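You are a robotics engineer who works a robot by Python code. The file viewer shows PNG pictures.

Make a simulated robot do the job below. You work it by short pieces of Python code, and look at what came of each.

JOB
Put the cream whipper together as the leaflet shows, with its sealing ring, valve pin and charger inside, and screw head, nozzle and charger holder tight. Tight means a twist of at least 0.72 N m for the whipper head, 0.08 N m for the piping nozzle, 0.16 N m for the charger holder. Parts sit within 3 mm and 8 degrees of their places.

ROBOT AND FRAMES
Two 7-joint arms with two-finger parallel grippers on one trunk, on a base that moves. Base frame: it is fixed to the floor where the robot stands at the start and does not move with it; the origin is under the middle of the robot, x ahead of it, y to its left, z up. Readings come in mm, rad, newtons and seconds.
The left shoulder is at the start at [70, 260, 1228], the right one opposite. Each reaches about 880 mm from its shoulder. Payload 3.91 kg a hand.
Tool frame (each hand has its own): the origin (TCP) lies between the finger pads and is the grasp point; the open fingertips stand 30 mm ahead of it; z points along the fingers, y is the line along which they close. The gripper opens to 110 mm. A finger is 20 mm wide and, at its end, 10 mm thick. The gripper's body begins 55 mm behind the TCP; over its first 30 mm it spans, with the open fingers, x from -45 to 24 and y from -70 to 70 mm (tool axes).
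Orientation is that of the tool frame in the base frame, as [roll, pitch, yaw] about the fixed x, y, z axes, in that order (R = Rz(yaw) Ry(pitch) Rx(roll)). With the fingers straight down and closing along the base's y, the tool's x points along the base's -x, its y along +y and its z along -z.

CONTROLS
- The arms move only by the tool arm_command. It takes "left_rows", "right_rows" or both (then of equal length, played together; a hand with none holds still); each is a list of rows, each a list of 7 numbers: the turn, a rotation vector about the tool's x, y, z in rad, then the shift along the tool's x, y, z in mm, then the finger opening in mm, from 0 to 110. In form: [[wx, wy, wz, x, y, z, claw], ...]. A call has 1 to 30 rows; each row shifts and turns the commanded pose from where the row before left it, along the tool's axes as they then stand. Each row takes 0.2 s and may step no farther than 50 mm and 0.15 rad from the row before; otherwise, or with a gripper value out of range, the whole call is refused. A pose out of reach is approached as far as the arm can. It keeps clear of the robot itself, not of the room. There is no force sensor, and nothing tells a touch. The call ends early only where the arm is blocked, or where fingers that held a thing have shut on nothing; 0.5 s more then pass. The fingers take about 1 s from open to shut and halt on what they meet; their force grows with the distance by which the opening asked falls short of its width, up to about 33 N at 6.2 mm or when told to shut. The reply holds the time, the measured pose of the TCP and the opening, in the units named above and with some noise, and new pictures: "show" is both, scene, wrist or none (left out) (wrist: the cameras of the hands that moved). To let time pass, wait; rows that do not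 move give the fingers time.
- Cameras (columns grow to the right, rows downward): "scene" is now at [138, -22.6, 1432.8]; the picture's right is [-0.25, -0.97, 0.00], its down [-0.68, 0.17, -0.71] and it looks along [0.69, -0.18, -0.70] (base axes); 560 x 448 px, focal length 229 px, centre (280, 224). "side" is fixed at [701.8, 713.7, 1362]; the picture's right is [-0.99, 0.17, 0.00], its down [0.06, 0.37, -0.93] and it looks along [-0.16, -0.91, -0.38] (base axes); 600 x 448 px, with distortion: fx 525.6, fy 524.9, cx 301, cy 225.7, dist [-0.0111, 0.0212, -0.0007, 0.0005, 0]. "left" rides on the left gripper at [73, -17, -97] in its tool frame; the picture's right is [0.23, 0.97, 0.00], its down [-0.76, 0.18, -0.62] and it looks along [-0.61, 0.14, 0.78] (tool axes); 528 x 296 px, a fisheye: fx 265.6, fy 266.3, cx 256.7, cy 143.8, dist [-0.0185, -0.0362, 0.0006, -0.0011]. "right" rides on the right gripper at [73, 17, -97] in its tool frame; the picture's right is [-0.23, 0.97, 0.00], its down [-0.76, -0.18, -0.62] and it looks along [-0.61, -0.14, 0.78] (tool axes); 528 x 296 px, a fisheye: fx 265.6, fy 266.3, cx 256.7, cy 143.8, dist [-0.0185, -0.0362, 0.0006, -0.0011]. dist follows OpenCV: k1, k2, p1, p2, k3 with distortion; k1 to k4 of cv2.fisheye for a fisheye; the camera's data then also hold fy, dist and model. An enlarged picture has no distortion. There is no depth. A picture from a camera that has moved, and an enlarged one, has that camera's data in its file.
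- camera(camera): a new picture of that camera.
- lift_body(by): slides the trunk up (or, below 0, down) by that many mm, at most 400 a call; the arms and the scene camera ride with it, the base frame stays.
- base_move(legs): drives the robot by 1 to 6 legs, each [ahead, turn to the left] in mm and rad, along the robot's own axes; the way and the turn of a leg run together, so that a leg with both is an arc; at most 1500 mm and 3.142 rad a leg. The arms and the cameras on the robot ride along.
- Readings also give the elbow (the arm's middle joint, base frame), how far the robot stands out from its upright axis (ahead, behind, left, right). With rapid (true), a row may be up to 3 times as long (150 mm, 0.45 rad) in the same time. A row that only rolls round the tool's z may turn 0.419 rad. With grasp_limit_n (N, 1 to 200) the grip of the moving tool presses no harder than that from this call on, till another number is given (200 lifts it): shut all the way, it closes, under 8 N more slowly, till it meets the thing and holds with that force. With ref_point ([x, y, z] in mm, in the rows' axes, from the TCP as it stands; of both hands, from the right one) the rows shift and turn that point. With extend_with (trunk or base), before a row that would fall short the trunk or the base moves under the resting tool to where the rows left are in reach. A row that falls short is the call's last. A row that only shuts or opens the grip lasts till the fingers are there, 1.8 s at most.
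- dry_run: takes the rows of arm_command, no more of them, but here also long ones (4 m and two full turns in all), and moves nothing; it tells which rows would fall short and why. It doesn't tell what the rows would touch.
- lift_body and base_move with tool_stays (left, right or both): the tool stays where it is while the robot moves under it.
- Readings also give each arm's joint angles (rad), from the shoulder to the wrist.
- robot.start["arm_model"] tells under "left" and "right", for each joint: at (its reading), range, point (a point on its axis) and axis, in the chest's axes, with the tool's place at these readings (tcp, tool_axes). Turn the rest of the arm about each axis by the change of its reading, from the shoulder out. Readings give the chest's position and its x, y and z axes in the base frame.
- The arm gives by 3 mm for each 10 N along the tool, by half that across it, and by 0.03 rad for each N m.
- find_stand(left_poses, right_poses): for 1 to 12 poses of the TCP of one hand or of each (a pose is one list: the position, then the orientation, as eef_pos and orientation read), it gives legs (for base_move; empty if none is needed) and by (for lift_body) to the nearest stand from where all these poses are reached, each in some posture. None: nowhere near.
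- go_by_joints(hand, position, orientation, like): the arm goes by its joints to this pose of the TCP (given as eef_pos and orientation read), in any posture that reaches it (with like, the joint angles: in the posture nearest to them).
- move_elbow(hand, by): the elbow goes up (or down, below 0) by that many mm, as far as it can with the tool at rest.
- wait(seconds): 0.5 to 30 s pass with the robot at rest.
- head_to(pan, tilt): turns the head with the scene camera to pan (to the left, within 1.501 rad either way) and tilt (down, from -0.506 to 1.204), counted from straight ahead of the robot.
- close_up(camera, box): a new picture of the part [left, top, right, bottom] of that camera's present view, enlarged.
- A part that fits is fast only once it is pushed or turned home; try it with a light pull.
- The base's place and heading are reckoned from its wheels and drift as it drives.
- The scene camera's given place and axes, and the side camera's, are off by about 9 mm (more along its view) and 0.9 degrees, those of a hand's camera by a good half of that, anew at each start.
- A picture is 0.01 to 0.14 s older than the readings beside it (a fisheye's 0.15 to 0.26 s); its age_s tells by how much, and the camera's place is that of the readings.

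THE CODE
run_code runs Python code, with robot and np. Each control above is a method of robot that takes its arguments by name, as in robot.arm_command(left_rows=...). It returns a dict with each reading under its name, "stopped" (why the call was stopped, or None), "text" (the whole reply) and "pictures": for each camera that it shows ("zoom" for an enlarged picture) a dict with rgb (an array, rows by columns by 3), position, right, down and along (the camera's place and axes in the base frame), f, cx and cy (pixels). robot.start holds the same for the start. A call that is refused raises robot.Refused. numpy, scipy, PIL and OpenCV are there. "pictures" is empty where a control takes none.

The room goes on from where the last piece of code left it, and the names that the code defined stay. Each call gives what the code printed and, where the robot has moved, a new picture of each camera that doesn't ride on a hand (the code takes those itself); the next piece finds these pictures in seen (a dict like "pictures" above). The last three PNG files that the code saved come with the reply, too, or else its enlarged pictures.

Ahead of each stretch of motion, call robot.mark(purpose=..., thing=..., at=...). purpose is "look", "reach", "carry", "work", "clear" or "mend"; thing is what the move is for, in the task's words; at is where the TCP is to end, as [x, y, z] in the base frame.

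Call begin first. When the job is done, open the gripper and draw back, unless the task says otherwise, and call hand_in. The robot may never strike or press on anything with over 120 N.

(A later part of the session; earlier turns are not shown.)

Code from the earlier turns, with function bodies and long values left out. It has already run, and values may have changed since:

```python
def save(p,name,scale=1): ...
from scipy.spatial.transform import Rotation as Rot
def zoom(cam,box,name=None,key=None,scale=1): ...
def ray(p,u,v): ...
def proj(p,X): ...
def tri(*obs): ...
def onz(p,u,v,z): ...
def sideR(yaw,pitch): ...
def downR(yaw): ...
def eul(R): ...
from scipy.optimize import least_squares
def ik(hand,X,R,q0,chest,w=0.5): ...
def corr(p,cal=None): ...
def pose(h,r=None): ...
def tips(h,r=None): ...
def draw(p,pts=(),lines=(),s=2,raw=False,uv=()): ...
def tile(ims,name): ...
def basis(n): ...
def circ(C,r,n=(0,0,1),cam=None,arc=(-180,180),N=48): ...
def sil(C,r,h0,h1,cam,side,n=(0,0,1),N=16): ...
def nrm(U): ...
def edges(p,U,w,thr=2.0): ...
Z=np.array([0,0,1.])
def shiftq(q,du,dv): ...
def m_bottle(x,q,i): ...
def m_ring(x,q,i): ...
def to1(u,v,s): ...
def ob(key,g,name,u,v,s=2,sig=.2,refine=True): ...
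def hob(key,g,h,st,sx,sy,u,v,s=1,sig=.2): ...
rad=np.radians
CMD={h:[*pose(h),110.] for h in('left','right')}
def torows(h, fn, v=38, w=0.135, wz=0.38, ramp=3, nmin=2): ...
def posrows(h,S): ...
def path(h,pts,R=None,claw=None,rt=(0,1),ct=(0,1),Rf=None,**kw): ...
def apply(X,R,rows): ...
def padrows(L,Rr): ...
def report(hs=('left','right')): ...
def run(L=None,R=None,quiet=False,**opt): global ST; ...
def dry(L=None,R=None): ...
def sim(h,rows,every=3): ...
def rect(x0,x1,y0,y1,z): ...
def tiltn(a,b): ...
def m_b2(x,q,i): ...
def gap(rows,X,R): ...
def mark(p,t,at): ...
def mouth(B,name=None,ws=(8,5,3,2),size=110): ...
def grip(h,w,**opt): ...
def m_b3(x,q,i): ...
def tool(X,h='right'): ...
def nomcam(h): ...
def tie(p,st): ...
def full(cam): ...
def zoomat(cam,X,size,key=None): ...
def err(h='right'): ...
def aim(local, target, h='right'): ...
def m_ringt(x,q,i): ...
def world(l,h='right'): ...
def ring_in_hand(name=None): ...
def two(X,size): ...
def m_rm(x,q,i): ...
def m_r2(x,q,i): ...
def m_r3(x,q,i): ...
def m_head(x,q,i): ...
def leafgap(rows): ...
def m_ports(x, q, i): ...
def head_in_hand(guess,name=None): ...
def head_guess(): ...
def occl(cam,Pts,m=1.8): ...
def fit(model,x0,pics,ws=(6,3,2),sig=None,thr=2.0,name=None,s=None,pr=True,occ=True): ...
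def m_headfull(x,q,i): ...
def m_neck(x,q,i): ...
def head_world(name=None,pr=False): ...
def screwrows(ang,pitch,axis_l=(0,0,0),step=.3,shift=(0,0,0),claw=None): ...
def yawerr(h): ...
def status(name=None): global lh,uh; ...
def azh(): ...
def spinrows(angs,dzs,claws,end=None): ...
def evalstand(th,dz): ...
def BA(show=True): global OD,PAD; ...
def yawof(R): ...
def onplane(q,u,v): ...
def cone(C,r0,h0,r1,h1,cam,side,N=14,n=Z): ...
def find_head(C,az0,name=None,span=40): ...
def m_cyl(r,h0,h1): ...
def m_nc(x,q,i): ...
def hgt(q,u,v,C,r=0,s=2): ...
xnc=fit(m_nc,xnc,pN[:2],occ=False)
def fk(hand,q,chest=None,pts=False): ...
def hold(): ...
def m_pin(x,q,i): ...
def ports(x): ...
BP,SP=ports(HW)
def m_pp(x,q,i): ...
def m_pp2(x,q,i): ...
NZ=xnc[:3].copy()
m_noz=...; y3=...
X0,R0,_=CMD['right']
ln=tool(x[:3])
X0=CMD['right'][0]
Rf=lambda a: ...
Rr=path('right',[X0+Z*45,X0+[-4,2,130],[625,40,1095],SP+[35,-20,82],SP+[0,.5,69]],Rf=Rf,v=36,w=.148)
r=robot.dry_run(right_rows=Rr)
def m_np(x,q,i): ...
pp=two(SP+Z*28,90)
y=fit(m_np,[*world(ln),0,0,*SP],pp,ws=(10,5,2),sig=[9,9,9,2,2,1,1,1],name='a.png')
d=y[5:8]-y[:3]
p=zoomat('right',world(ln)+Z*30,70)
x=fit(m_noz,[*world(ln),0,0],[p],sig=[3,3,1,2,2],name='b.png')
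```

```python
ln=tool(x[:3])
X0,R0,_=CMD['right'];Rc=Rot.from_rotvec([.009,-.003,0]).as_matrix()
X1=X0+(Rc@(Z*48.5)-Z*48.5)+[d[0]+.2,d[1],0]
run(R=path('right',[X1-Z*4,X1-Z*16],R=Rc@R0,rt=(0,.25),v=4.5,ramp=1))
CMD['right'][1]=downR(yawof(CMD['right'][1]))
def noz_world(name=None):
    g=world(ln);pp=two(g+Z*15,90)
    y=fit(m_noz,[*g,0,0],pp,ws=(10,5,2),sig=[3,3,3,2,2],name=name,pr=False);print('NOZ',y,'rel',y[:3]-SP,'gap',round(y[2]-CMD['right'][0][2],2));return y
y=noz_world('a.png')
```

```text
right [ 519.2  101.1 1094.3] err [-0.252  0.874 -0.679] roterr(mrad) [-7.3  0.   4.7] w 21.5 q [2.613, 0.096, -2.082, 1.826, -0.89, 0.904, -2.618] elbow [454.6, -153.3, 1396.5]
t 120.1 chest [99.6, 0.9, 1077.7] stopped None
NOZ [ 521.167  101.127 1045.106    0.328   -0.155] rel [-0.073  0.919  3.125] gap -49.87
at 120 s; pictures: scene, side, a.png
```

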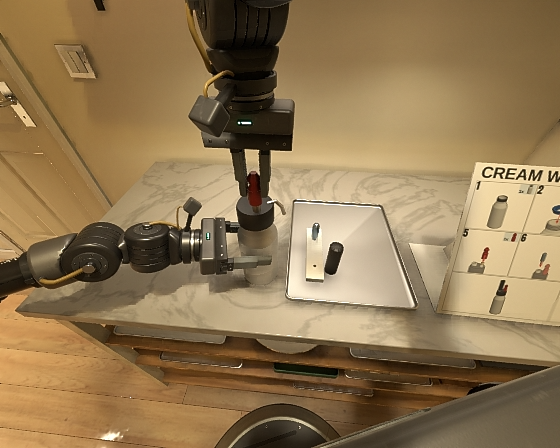

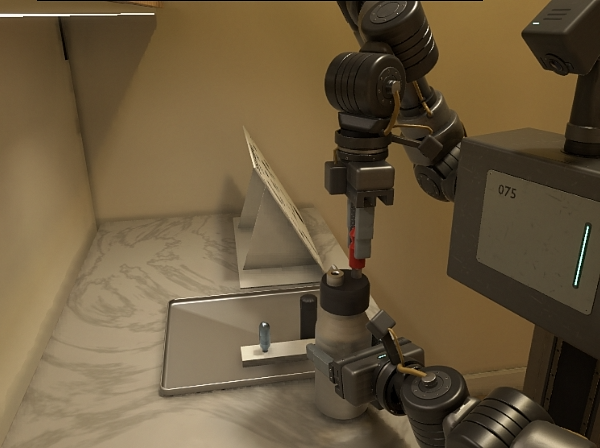

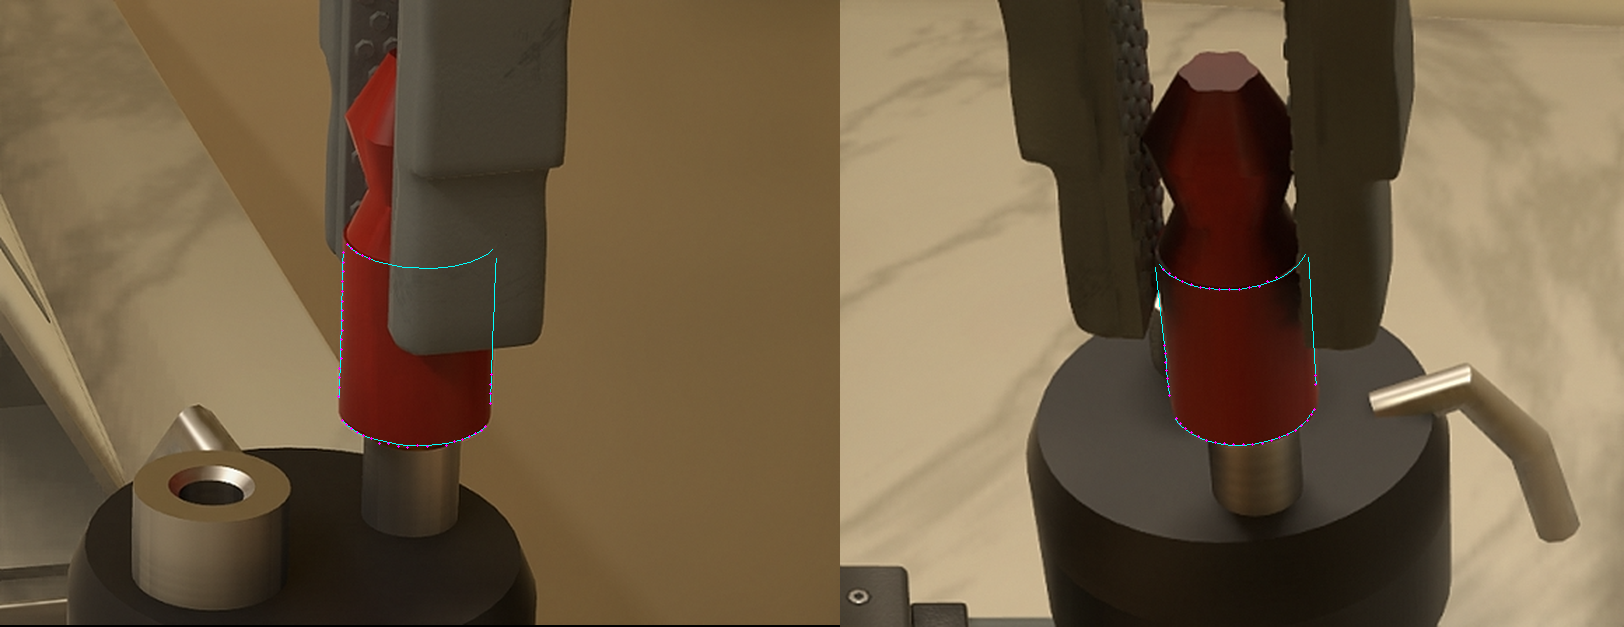

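```python
X0=CMD['right'][0]
run(R=path('right',[X0+[0,-.8,-2],X0+[0,-.8,-6]],v=3,ramp=1));y=noz_world()
for k in range(4):
    if y[2]-CMD['right'][0][2]>-48.5: break
    run(R=path('right',[CMD['right'][0]-Z*2.5],v=5,ramp=1,nmin=1));y=noz_world()
y=noz_world('a.png')
def noz_hand(name=None):
    p=zoomat('right',world(ln)+Z*30,70);x=fit(m_noz,[*world(ln),0,0],[p],sig=[3,3,1,2,2],name=name,pr=False);print('noz in tool',tool(x[:3]));return p
pn0=noz_hand('b.png')
```

```text
right [ 518.6   99.3 1086.3] err [-0.852 -0.126 -2.679] roterr(mrad) [ 1.7 -2.9  4.7] w 21.5 q [2.601, 0.103, -2.08, 1.845, -0.887, 0.883, -2.606] elbow [452.7, -156.9, 1394.6]
t 121.1 chest [99.7, 1.1, 1077.7] stopped None
NOZ [ 520.716   99.615 1037.992    0.572    0.335] rel [-0.523 -0.592 -3.989] gap -50.99
right [ 519.4   99.3 1084.3] err [-0.052 -0.126 -2.179] roterr(mrad) [ 1.7 -2.9  4.7] w 21.5 q [2.597, 0.103, -2.08, 1.847, -0.885, 0.878, -2.602] elbow [453.6, -158.1, 1393.6]
t 121.5 chest [99.6, 0.9, 1077.7] stopped None
NOZ [ 521.088   99.555 1035.737    0.583    0.371] rel [-0.151 -0.653 -6.244] gap -50.74
right [ 519.2   99.8 1081.7] err [-0.252  0.374 -2.279] roterr(mrad) [ 0.7 -3.   4.7] w 21.5 q [2.592, 0.101, -2.08, 1.85, -0.883, 0.871, -2.601] elbow [456.9, -157.5, 1392.5]
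t 122.0 chest [99.6, 0.9, 1077.7] stopped None
NOZ [ 521.274   99.831 1033.391    0.501    0.607] rel [ 0.035 -0.377 -8.59 ] gap -50.59
right [ 518.6   98.2 1081.7] err [-0.852 -1.226  0.221] roterr(mrad) [ 0.7 -3.   4.7] w 21.5 q [2.59, 0.101, -2.08, 1.852, -0.883, 0.869, -2.599] elbow [457.2, -154.6, 1390.4]
t 122.5 chest [99.4, 1.0, 1077.8] stopped None
NOZ [ 521.12   100.242 1032.368    0.334    0.218] rel [-0.119  0.034 -9.613] gap -49.11
right [ 518.4   97.8 1081.7] err [-1.052 -1.626  2.721] roterr(mrad) [ 3.8 -4.9  4.7] w 21.5 q [2.59, 0.103, -2.079, 1.854, -0.883, 0.866, -2.597] elbow [457.2, -154.6, 1390.4]
t 122.9 chest [99.2, 0.9, 1077.9] stopped None
NOZ [ 521.025   99.927 1032.352   -0.072    1.647] rel [-0.214 -0.281 -9.628] gap -46.63
NOZ [ 521.017   99.932 1032.351   -0.028    1.455] rel [-0.222 -0.276 -9.63 ] gap -46.63
noz in tool [-0.992  0.071 48.217]
at 123 s; pictures: scene, side, a.png, b.png
```

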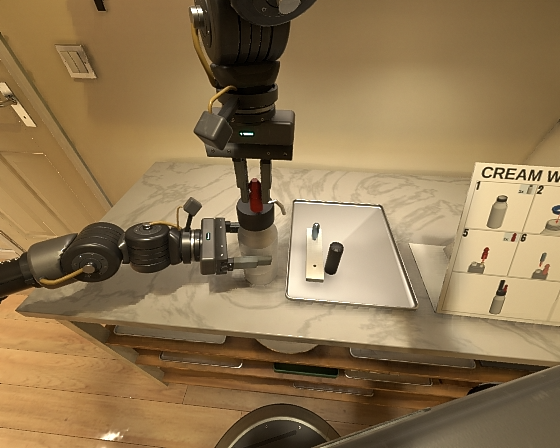

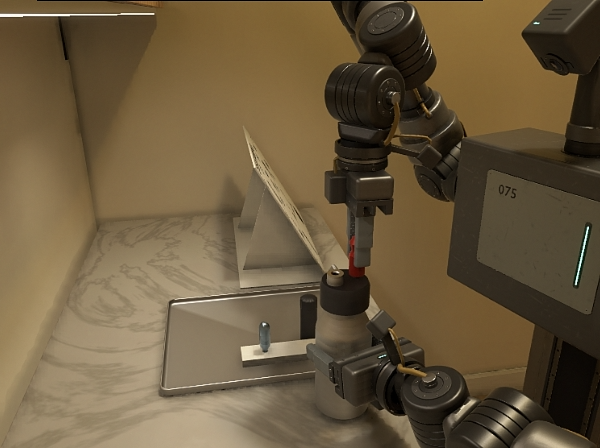

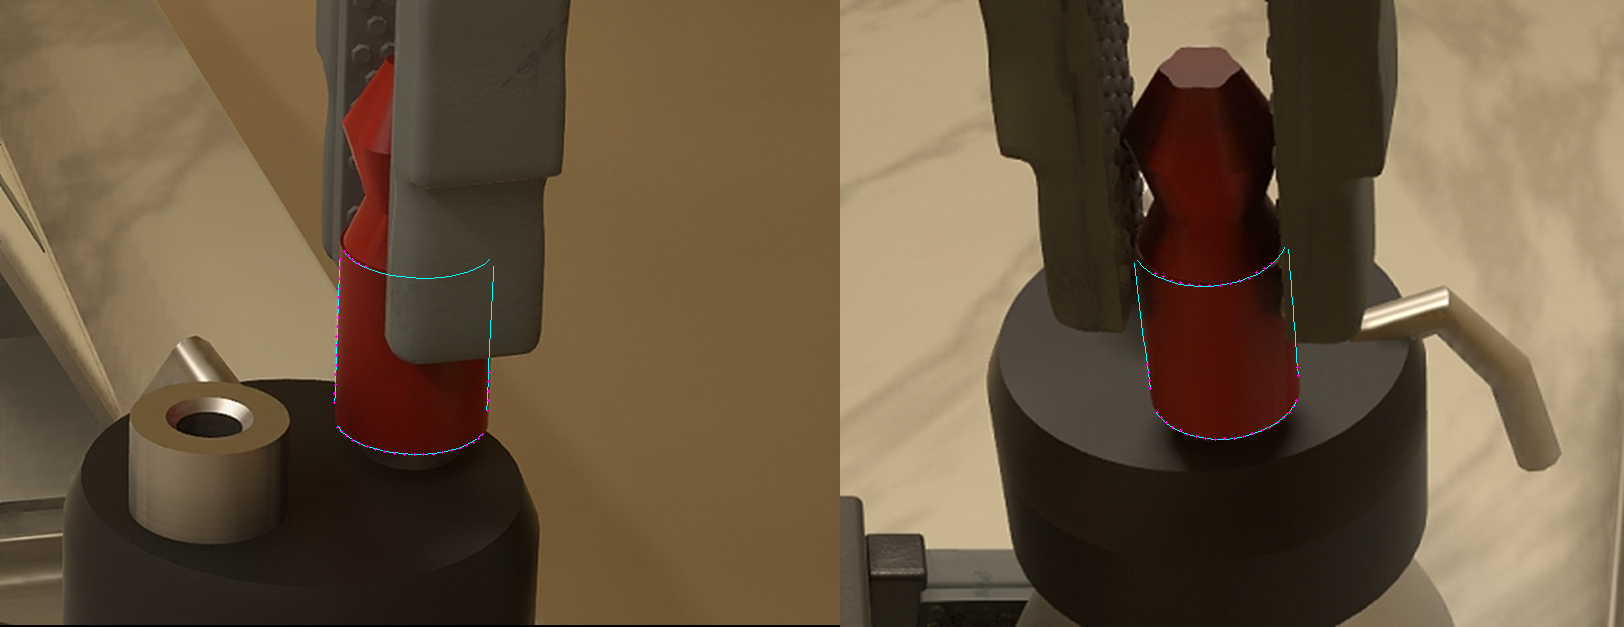

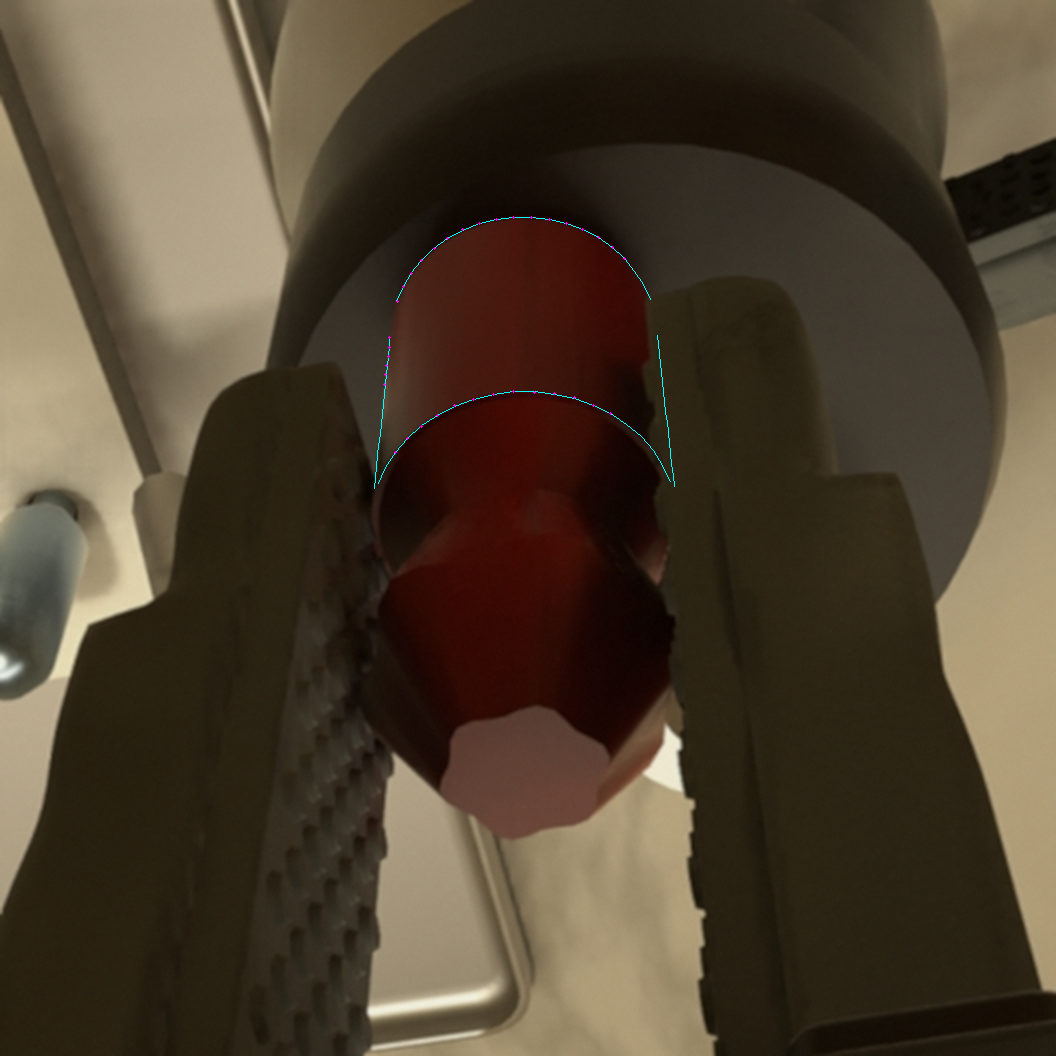

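```python
def lobes(C,r0,a,N,phi,R,M=90,arc=(0,2*np.pi)):
    t=np.linspace(*arc,M);r=r0+a*np.cos(N*(t-phi));return C+np.outer(r*np.cos(t),R[:,0])+np.outer(r*np.sin(t),R[:,1])
def noz_az(name=None):
    p=noz_hand();T,R=pose('right');C=world(ln-[0,0,55.9]);q=corr(p)
    x=fit(lambda x,q,i:[circ(C+shiftq(q,x[0],x[1]),4.85,N=60)],[0,0],[p],ws=(9,6),pr=False,occ=False);C=C+shiftq(q,*x)
    L=lobes(C,4.85,0,6,0,R,121)[:-1];E,N,ok=edges(p,proj(q,L),5,1);Pq=np.array([R.T@(onz(q,*e,C[2])-C) for e in E[ok]])
    t=np.arctan2(Pq[:,1],Pq[:,0]);r=np.hypot(Pq[:,0],Pq[:,1])
    A=np.stack([t*0+1,np.cos(t),np.sin(t),np.cos(6*t),np.sin(6*t)],1);c=least_squares(lambda c:A@c-r,[4.85,0,0,0,0],loss='cauchy',f_scale=.1).x
    phi=np.arctan2(c[4],c[3])/6
    if name:draw(p,lines=[lobes(C,c[0],np.hypot(c[3],c[4]),6,phi,R)]).save(name)
    print('noz lobe az',round(np.degrees(phi),1),'amp',round(np.hypot(c[3],c[4]),2));return np.degrees(phi)
a0=noz_az()
mark('work','piping nozzle',CMD['right'][0])
run(R=screwrows(1.4,1.8,(-1,0),step=.35,shift=(0,0,1.8)));y=noz_world('a.png');a=noz_az('b.png')
```

```text
noz in tool [-0.965  0.068 48.164]
noz lobe az 24.4 amp 0.32
right [ 520.1  101.  1081. ] err [-0.147  0.56   0.622] roterr(mrad) [ 7.6 -7.2  4.5] w 21.5 q [2.489, 0.136, -1.922, 1.831, -1.1, 0.815, -1.264] elbow [489.9, -157.4, 1371.0]
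t 124.2 chest [99.3, 1.0, 1077.6] stopped None
NOZ [ 520.725   99.832 1031.95    -0.736   -0.207] rel [ -0.514  -0.376 -10.031] gap -48.43
noz in tool [-1.11  -0.034 47.98 ]
noz lobe az 23.8 amp 0.34
at 124 s; pictures: scene, side, a.png, b.png
```

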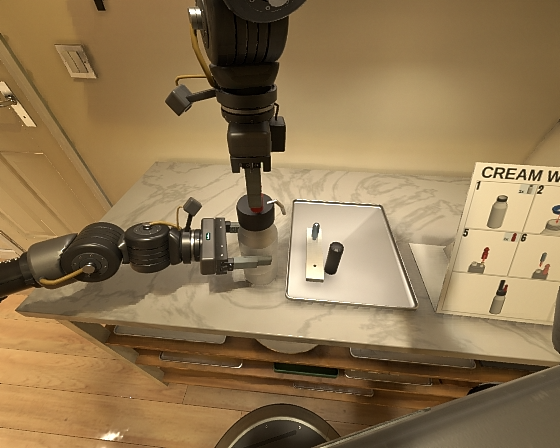

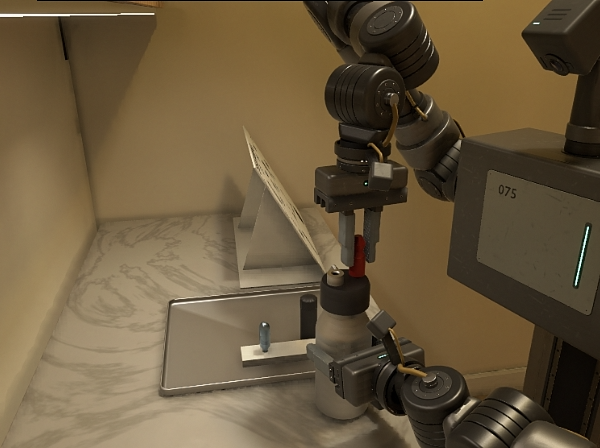

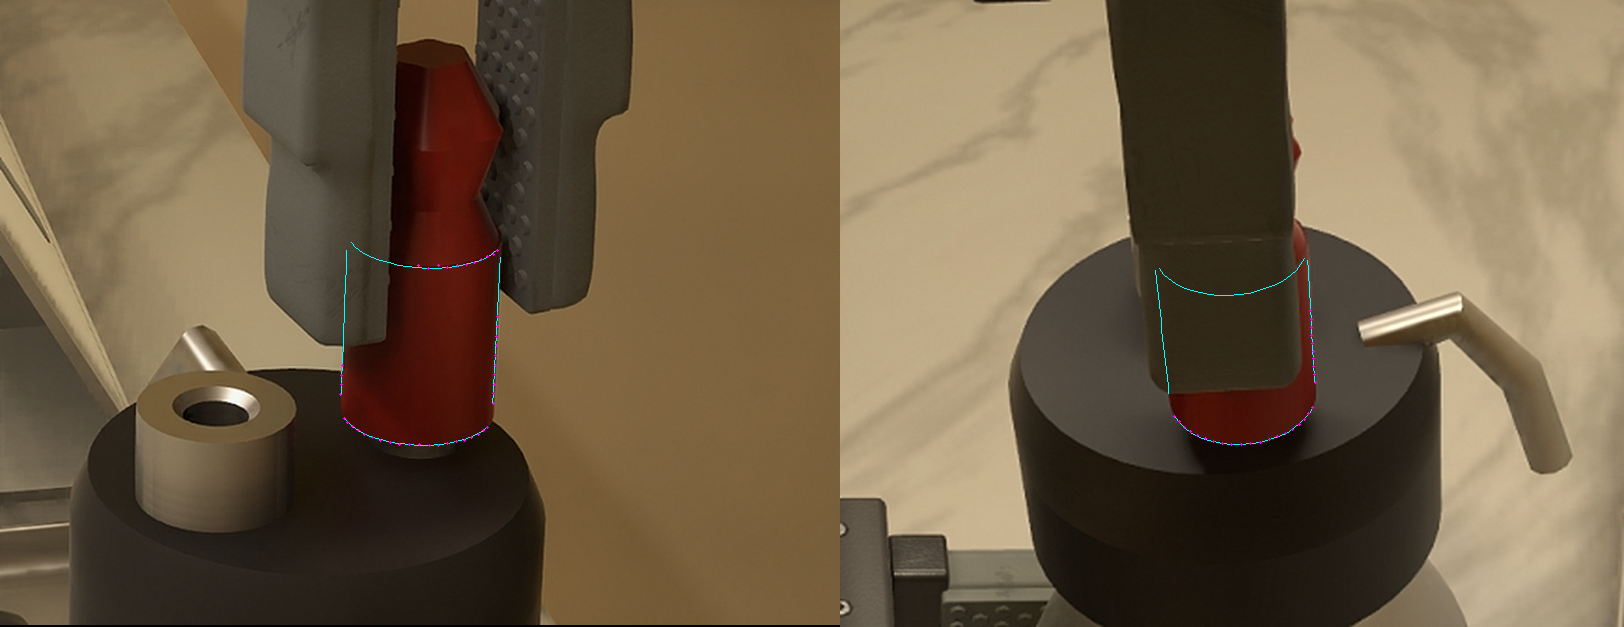

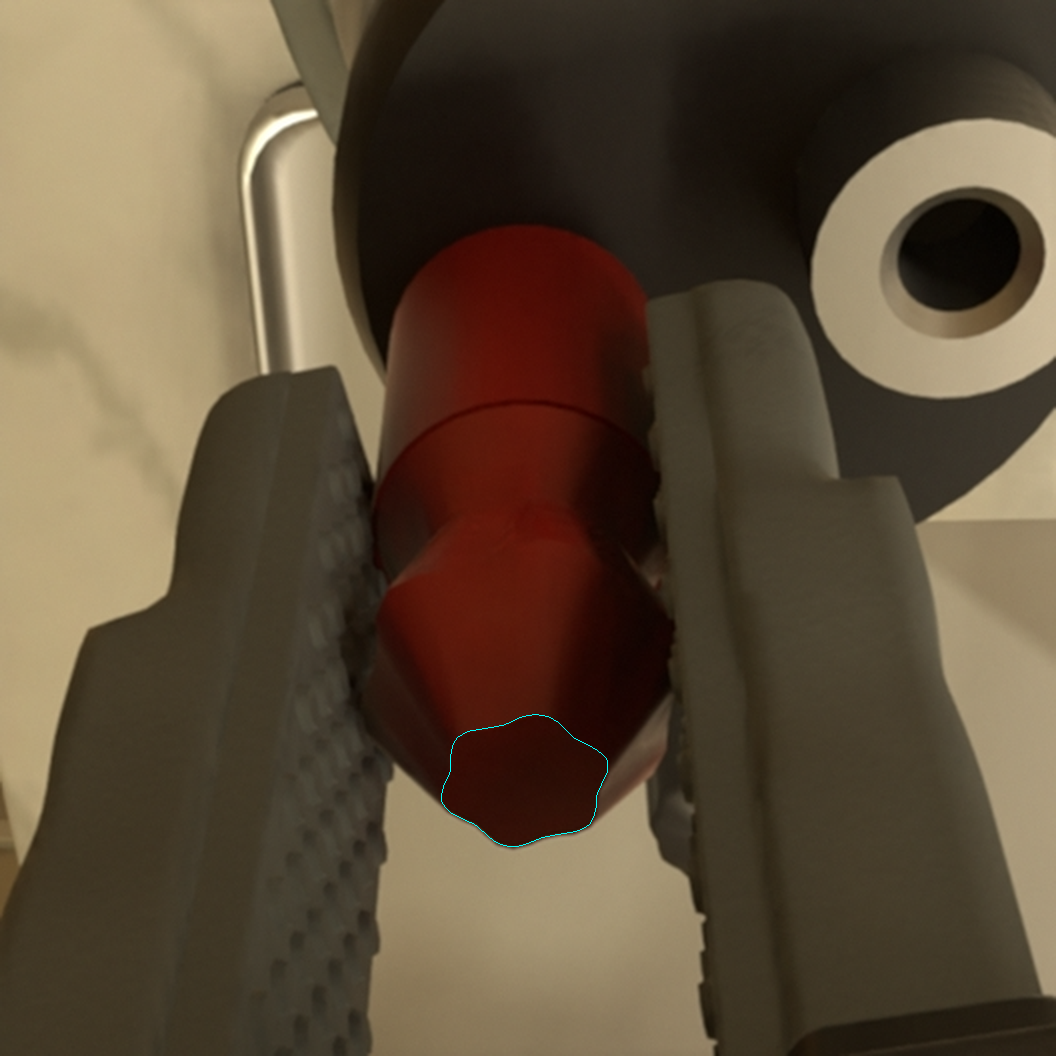

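```python
run(R=screwrows(4.15,1.8,(-1,0),step=.35,shift=(0,0,.5)));y=noz_world('a.png');a=noz_az('b.png')
```

```text
right [ 519.5   98.4 1080. ] err [-0.232 -0.366  0.311] roterr(mrad) [ 1.7 -2.6 -1.5] w 21.5 q [2.417, 0.154, -1.813, 1.822, -1.239, 0.777, 2.857] elbow [504.5, -154.7, 1353.4]
t 127.3 chest [99.3, 0.8, 1077.8] stopped None
NOZ [ 520.811  100.228 1031.092    0.246    0.017] rel [ -0.428   0.02  -10.888] gap -48.6
noz in tool [-1.068  0.055 48.126]
noz lobe az 22.6 amp 0.32
at 127 s; pictures: scene, side, a.png, b.png
```

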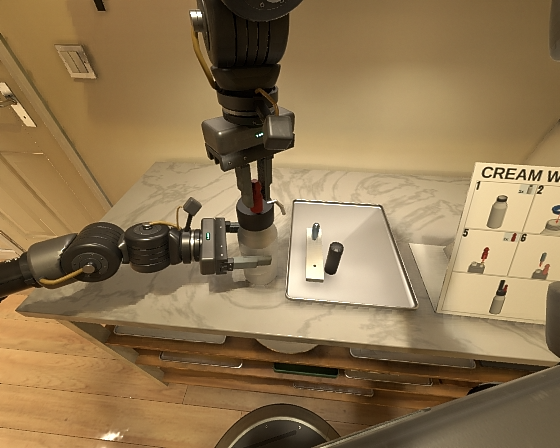

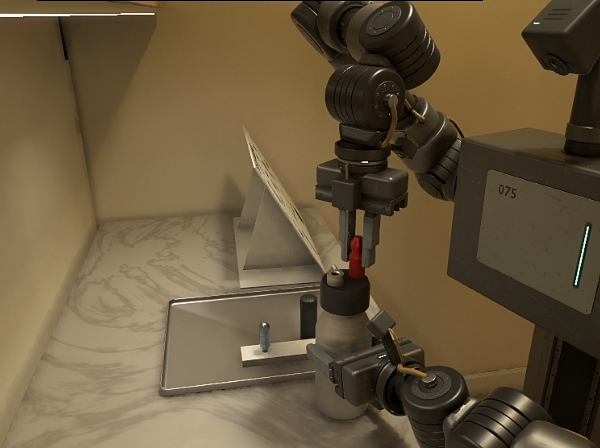

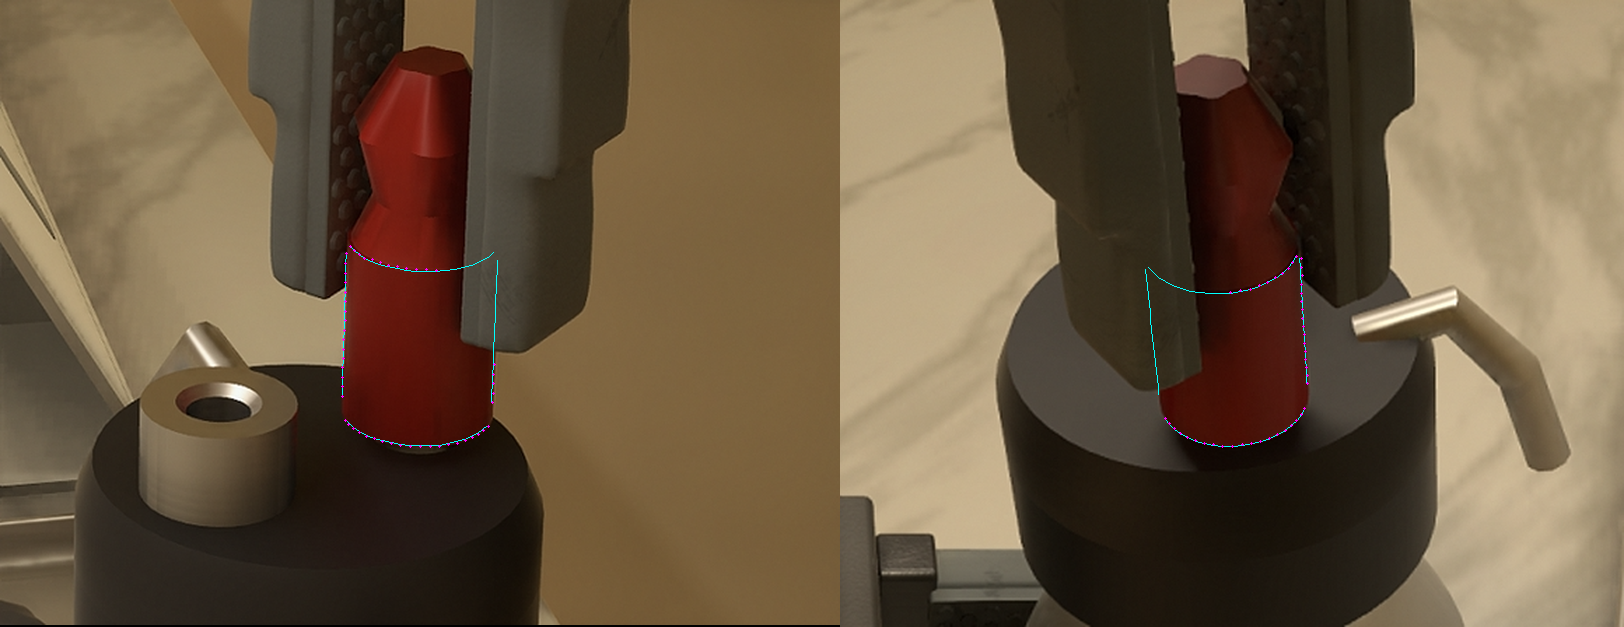

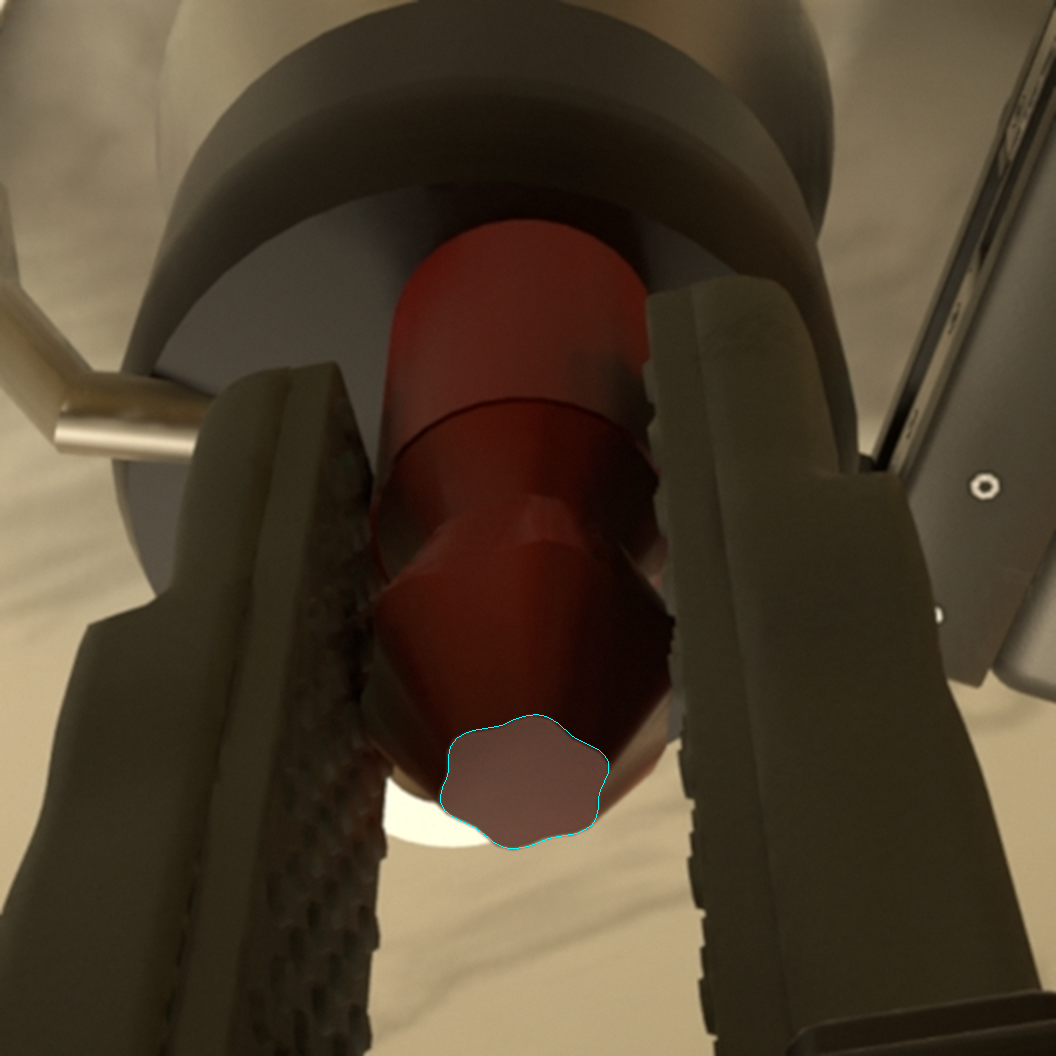

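```python
def rewind(ang,opening,dz,dx=0):
    n=int(np.ceil((ang-.4)/.41));angs=[-.2]+[-(ang-.4)/n]*n+[-.2]
    rows=[[0,0,0,float(dx),0,float(-dz),opening]]+[[0,0,float(a),0,0,0,opening] for a in angs]
    return [[0.]*6+[opening]]+rows
def noz_local():
    p=zoomat('right',NZW+Z*30,70);x=fit(m_noz,NZW,[p],ws=(12,6,2),sig=[3,3,1.5],pr=False,name='c.png');l=tool(x);print('noz in tool (open)',l,'by reading',tool(NZW));return l
def noz_stroke(back,fwd,dz,dx=0):
    global ln,NZW,y
    NZW=y[:3].copy()
    mark('reach','piping nozzle',CMD['right'][0])
    run(R=rewind(back,36.,dz,dx))
    l=noz_local()
    assert np.abs(l[:2]).max()<4
    run(R=[[0,0,0,float(l[0]),float(l[1]),0,30],[0,0,0,0,0,0,0]],grasp_limit_n=14,quiet=True)
    ln=noz_local();a0=noz_az()
    mark('work','piping nozzle',CMD['right'][0]-Z*1.3)
    run(R=screwrows(fwd,1.6,(ln[0],0),step=.35));y=noz_world('a.png');a=noz_az('b.png')
noz_stroke(5.55,5.55,2.5,-1)
```

```text
right [ 520.8   98.1 1080.1] err [ 0.349 -1.361 -2.089] roterr(mrad) [6.5 1.3 7.7] w 36.2 q [2.639, 0.079, -2.168, 1.864, -0.754, 0.883, -2.566] elbow [442.7, -154.7, 1401.4]
t 131.4 chest [99.7, 1.1, 1077.5] stopped None
noz in tool (open) [ 0.101  0.622 47.836] by reading [-0.151  1.802 49.02 ]
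noz in tool (open) [ 0.065  0.026 47.238] by reading [ 0.054  0.757 49.411]
noz in tool [ 0.164  0.005 47.092]
noz lobe az -19.3 amp 0.32
right [ 520.7   99.4 1078.4] err [ 0.39  -0.722 -2.375] roterr(mrad) [ 2.3 -4.7  3.5] w 20.5 q [2.428, 0.15, -1.833, 1.824, -1.215, 0.78, 2.859] elbow [503.6, -155.6, 1356.4]
t 136.4 chest [99.5, 1.2, 1077.7] stopped None
NOZ [ 520.463  100.186 1029.825   -0.236    0.061] rel [ -0.777  -0.022 -12.155] gap -50.95
noz in tool [ 1.271  0.141 47.506]
noz lobe az -27.4 amp 0.32
at 136 s; pictures: scene, side, c.png, a.png, b.png
```

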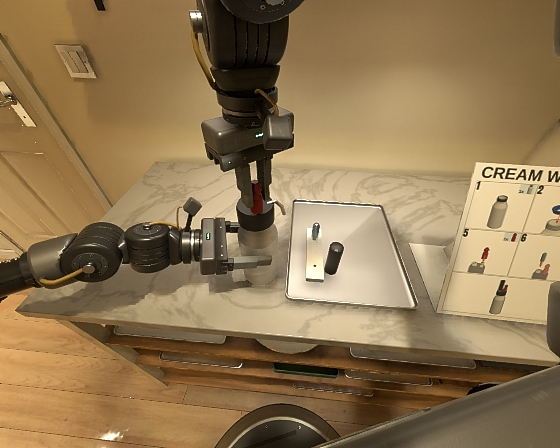

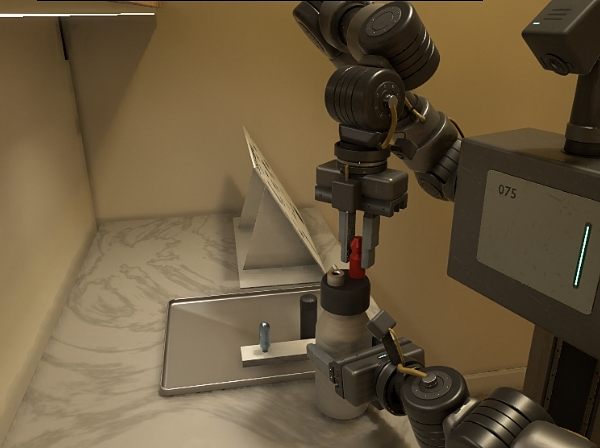

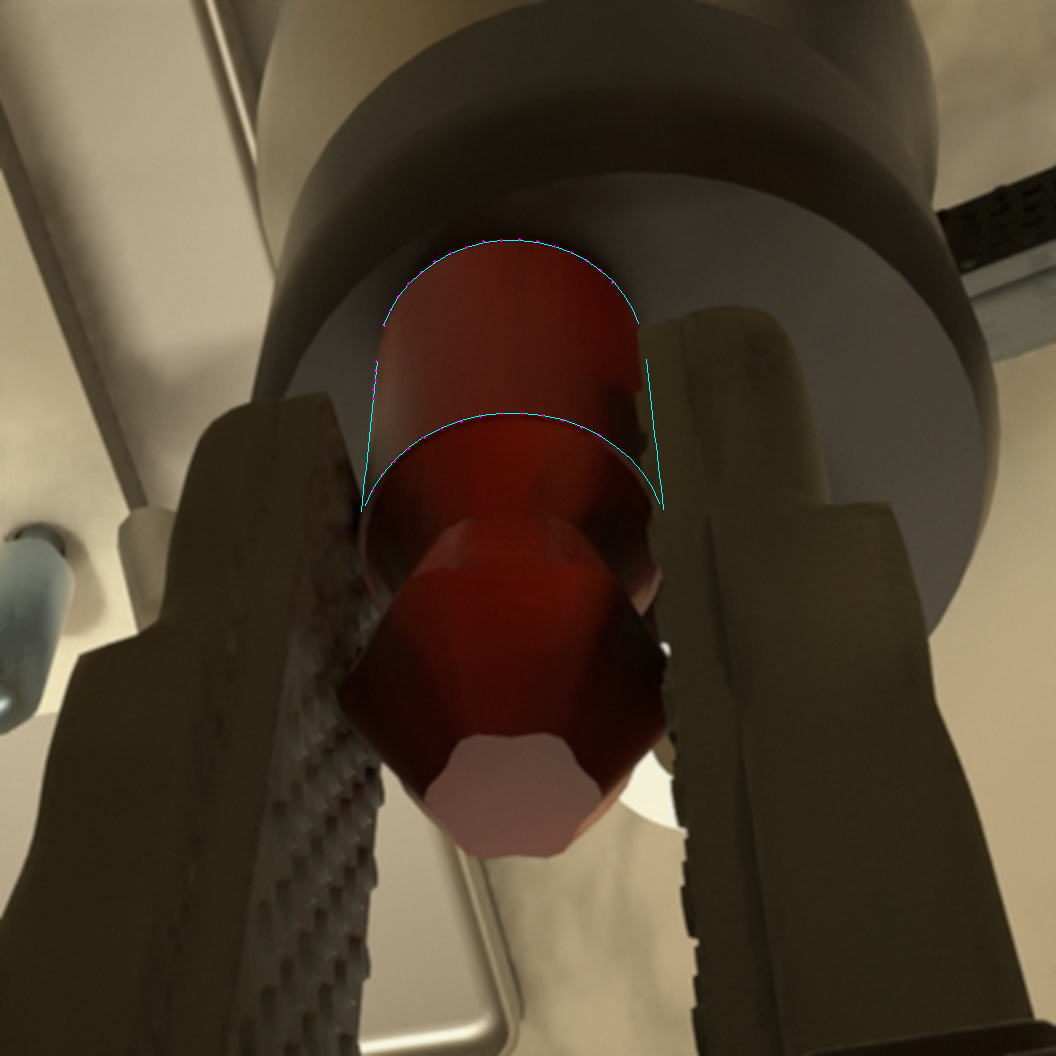

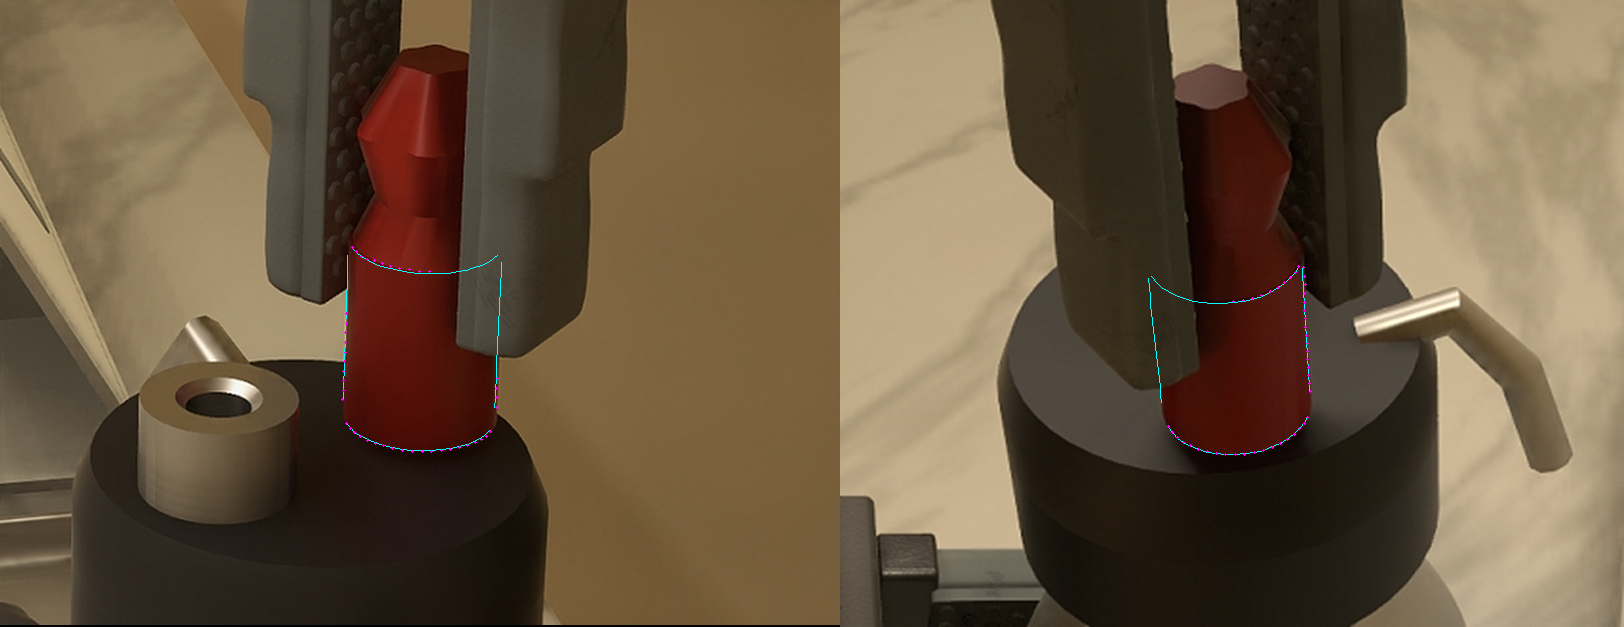

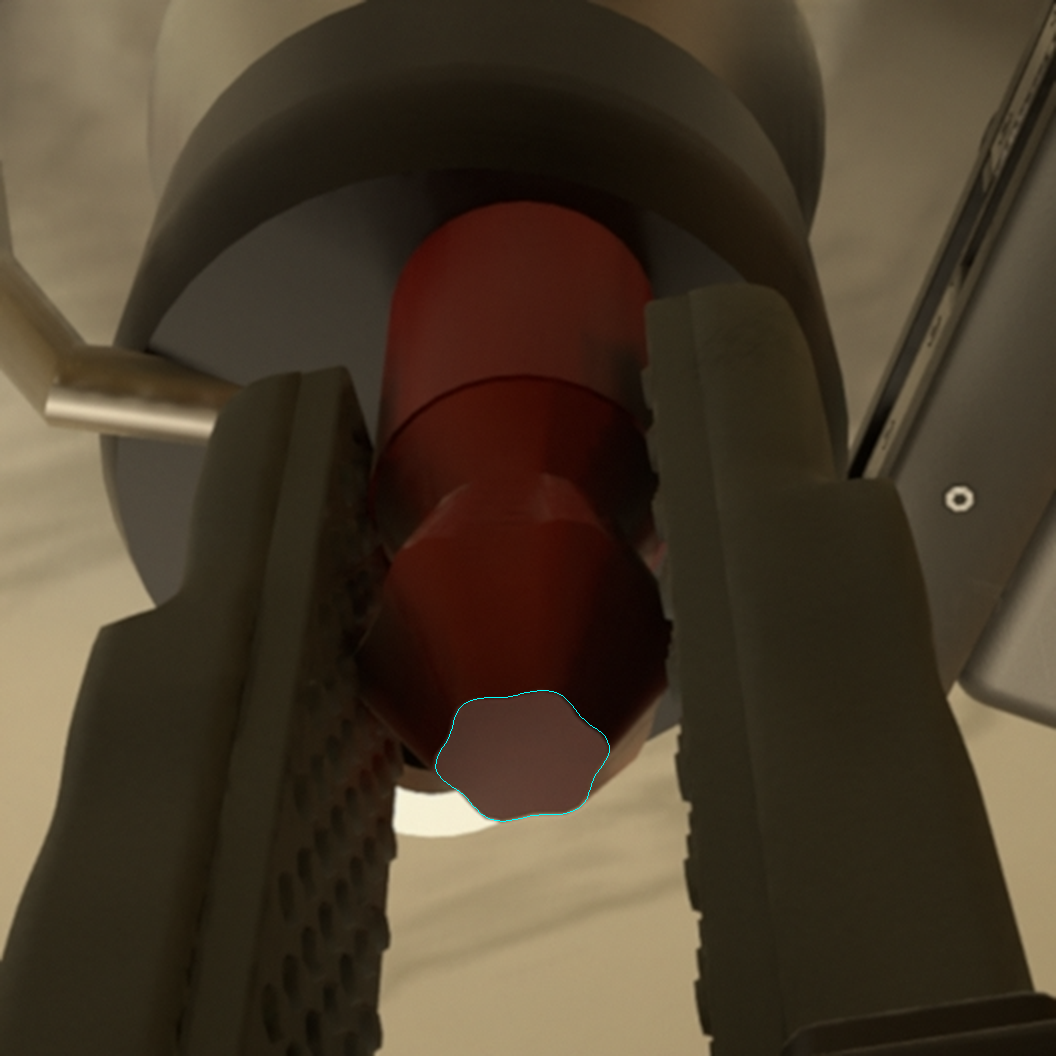

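```python
def wrap(a,m): return (a+m/2)%m-m/2
NZW=y[:3].copy()
mark('reach','piping nozzle',CMD['right'][0])
run(R=rewind(5.45,36.,0.3,0.8))
l=noz_local();assert np.abs(l[:2]).max()<4
run(R=[[0,0,0,float(l[0]),float(l[1]),0,30],[0,0,0,0,0,0,0]],grasp_limit_n=14,quiet=True)
ln=noz_local();a0=noz_az()
mark('work','piping nozzle',CMD['right'][0]-Z*1.3)
for ang in(1.5,1.95,2.05):
    run(R=screwrows(ang,1.6,(ln[0],0),step=.35));y=noz_world('a.png');a=noz_az('b.png');print('slip',wrap(a-a0,60),'L',yawerr('left'))
    if abs(wrap(a-a0,60))>10:break
    a0=a
```

```text
right [ 519.8   99.9 1079. ] err [ 0.065  0.334 -2.075] roterr(mrad) [ 9.5 -1.6  7.5] w 35.6 q [2.634, 0.086, -2.155, 1.873, -0.766, 0.871, -2.457] elbow [443.7, -155.2, 1398.8]
t 140.4 chest [99.5, 1.2, 1077.6] stopped None
noz in tool (open) [-0.123  0.782 47.579] by reading [-0.596 -0.148 49.176]
noz in tool (open) [-0.438 -0.052 46.905] by reading [-1.104  0.632 48.782]
noz in tool [-0.373 -0.044 46.851]
noz lobe az -14.3 amp 0.31
right [ 520.6   99.5 1078.5] err [ 0.257 -1.248 -2.193] roterr(mrad) [ 6.  -5.5  5.5] w 21.0 q [2.52, 0.126, -1.976, 1.845, -1.025, 0.824, -1.038] elbow [478.1, -157.9, 1377.5]
t 143.8 chest [99.8, 0.9, 1077.8] stopped None
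NOZ [ 520.94    99.547 1029.364   -0.812   -0.041] rel [ -0.299  -0.661 -12.617] gap -51.33
noz in tool [-0.307  0.083 46.722]
noz lobe az -14.0 amp 0.29
slip 0.3137734264448824 L -0.4451360110358375
right [ 522.1   99.1 1077.6] err [ 1.347 -1.05  -2.597] roterr(mrad) [ 2.3 -4.1  2.5] w 20.9 q [2.423, 0.148, -1.829, 1.817, -1.227, 0.78, 0.85] elbow [503.7, -157.1, 1356.6]
t 145.5 chest [100.0, 0.9, 1077.4] stopped None
NOZ [ 521.034  100.4   1028.928    0.609    0.758] rel [ -0.205   0.192 -13.053] gap -51.27
noz in tool [-0.033  0.314 46.686]
noz lobe az -13.5 amp 0.32
slip 0.504391214114257 L -2.3746018326457365
right [ 520.3   98.5 1078.5] err [ 0.285 -1.522 -1.175] roterr(mrad) [ 2.5 -0.5  2.5] w 20.9 q [2.423, 0.15, -1.829, 1.82, -1.222, 0.782, 2.904] elbow [503.7, -157.1, 1356.6]
t 147.2 chest [99.9, 1.0, 1077.6] stopped None
NOZ [ 521.704  100.677 1028.747    0.33     0.765] rel [  0.465   0.469 -13.234] gap -50.93
noz in tool [-0.039  0.109 47.143]
noz lobe az -13.1 amp 0.3
slip 0.3744502320216512 L -1.983174631155707
at 147 s; pictures: scene, side, c.png, a.png, b.png
```

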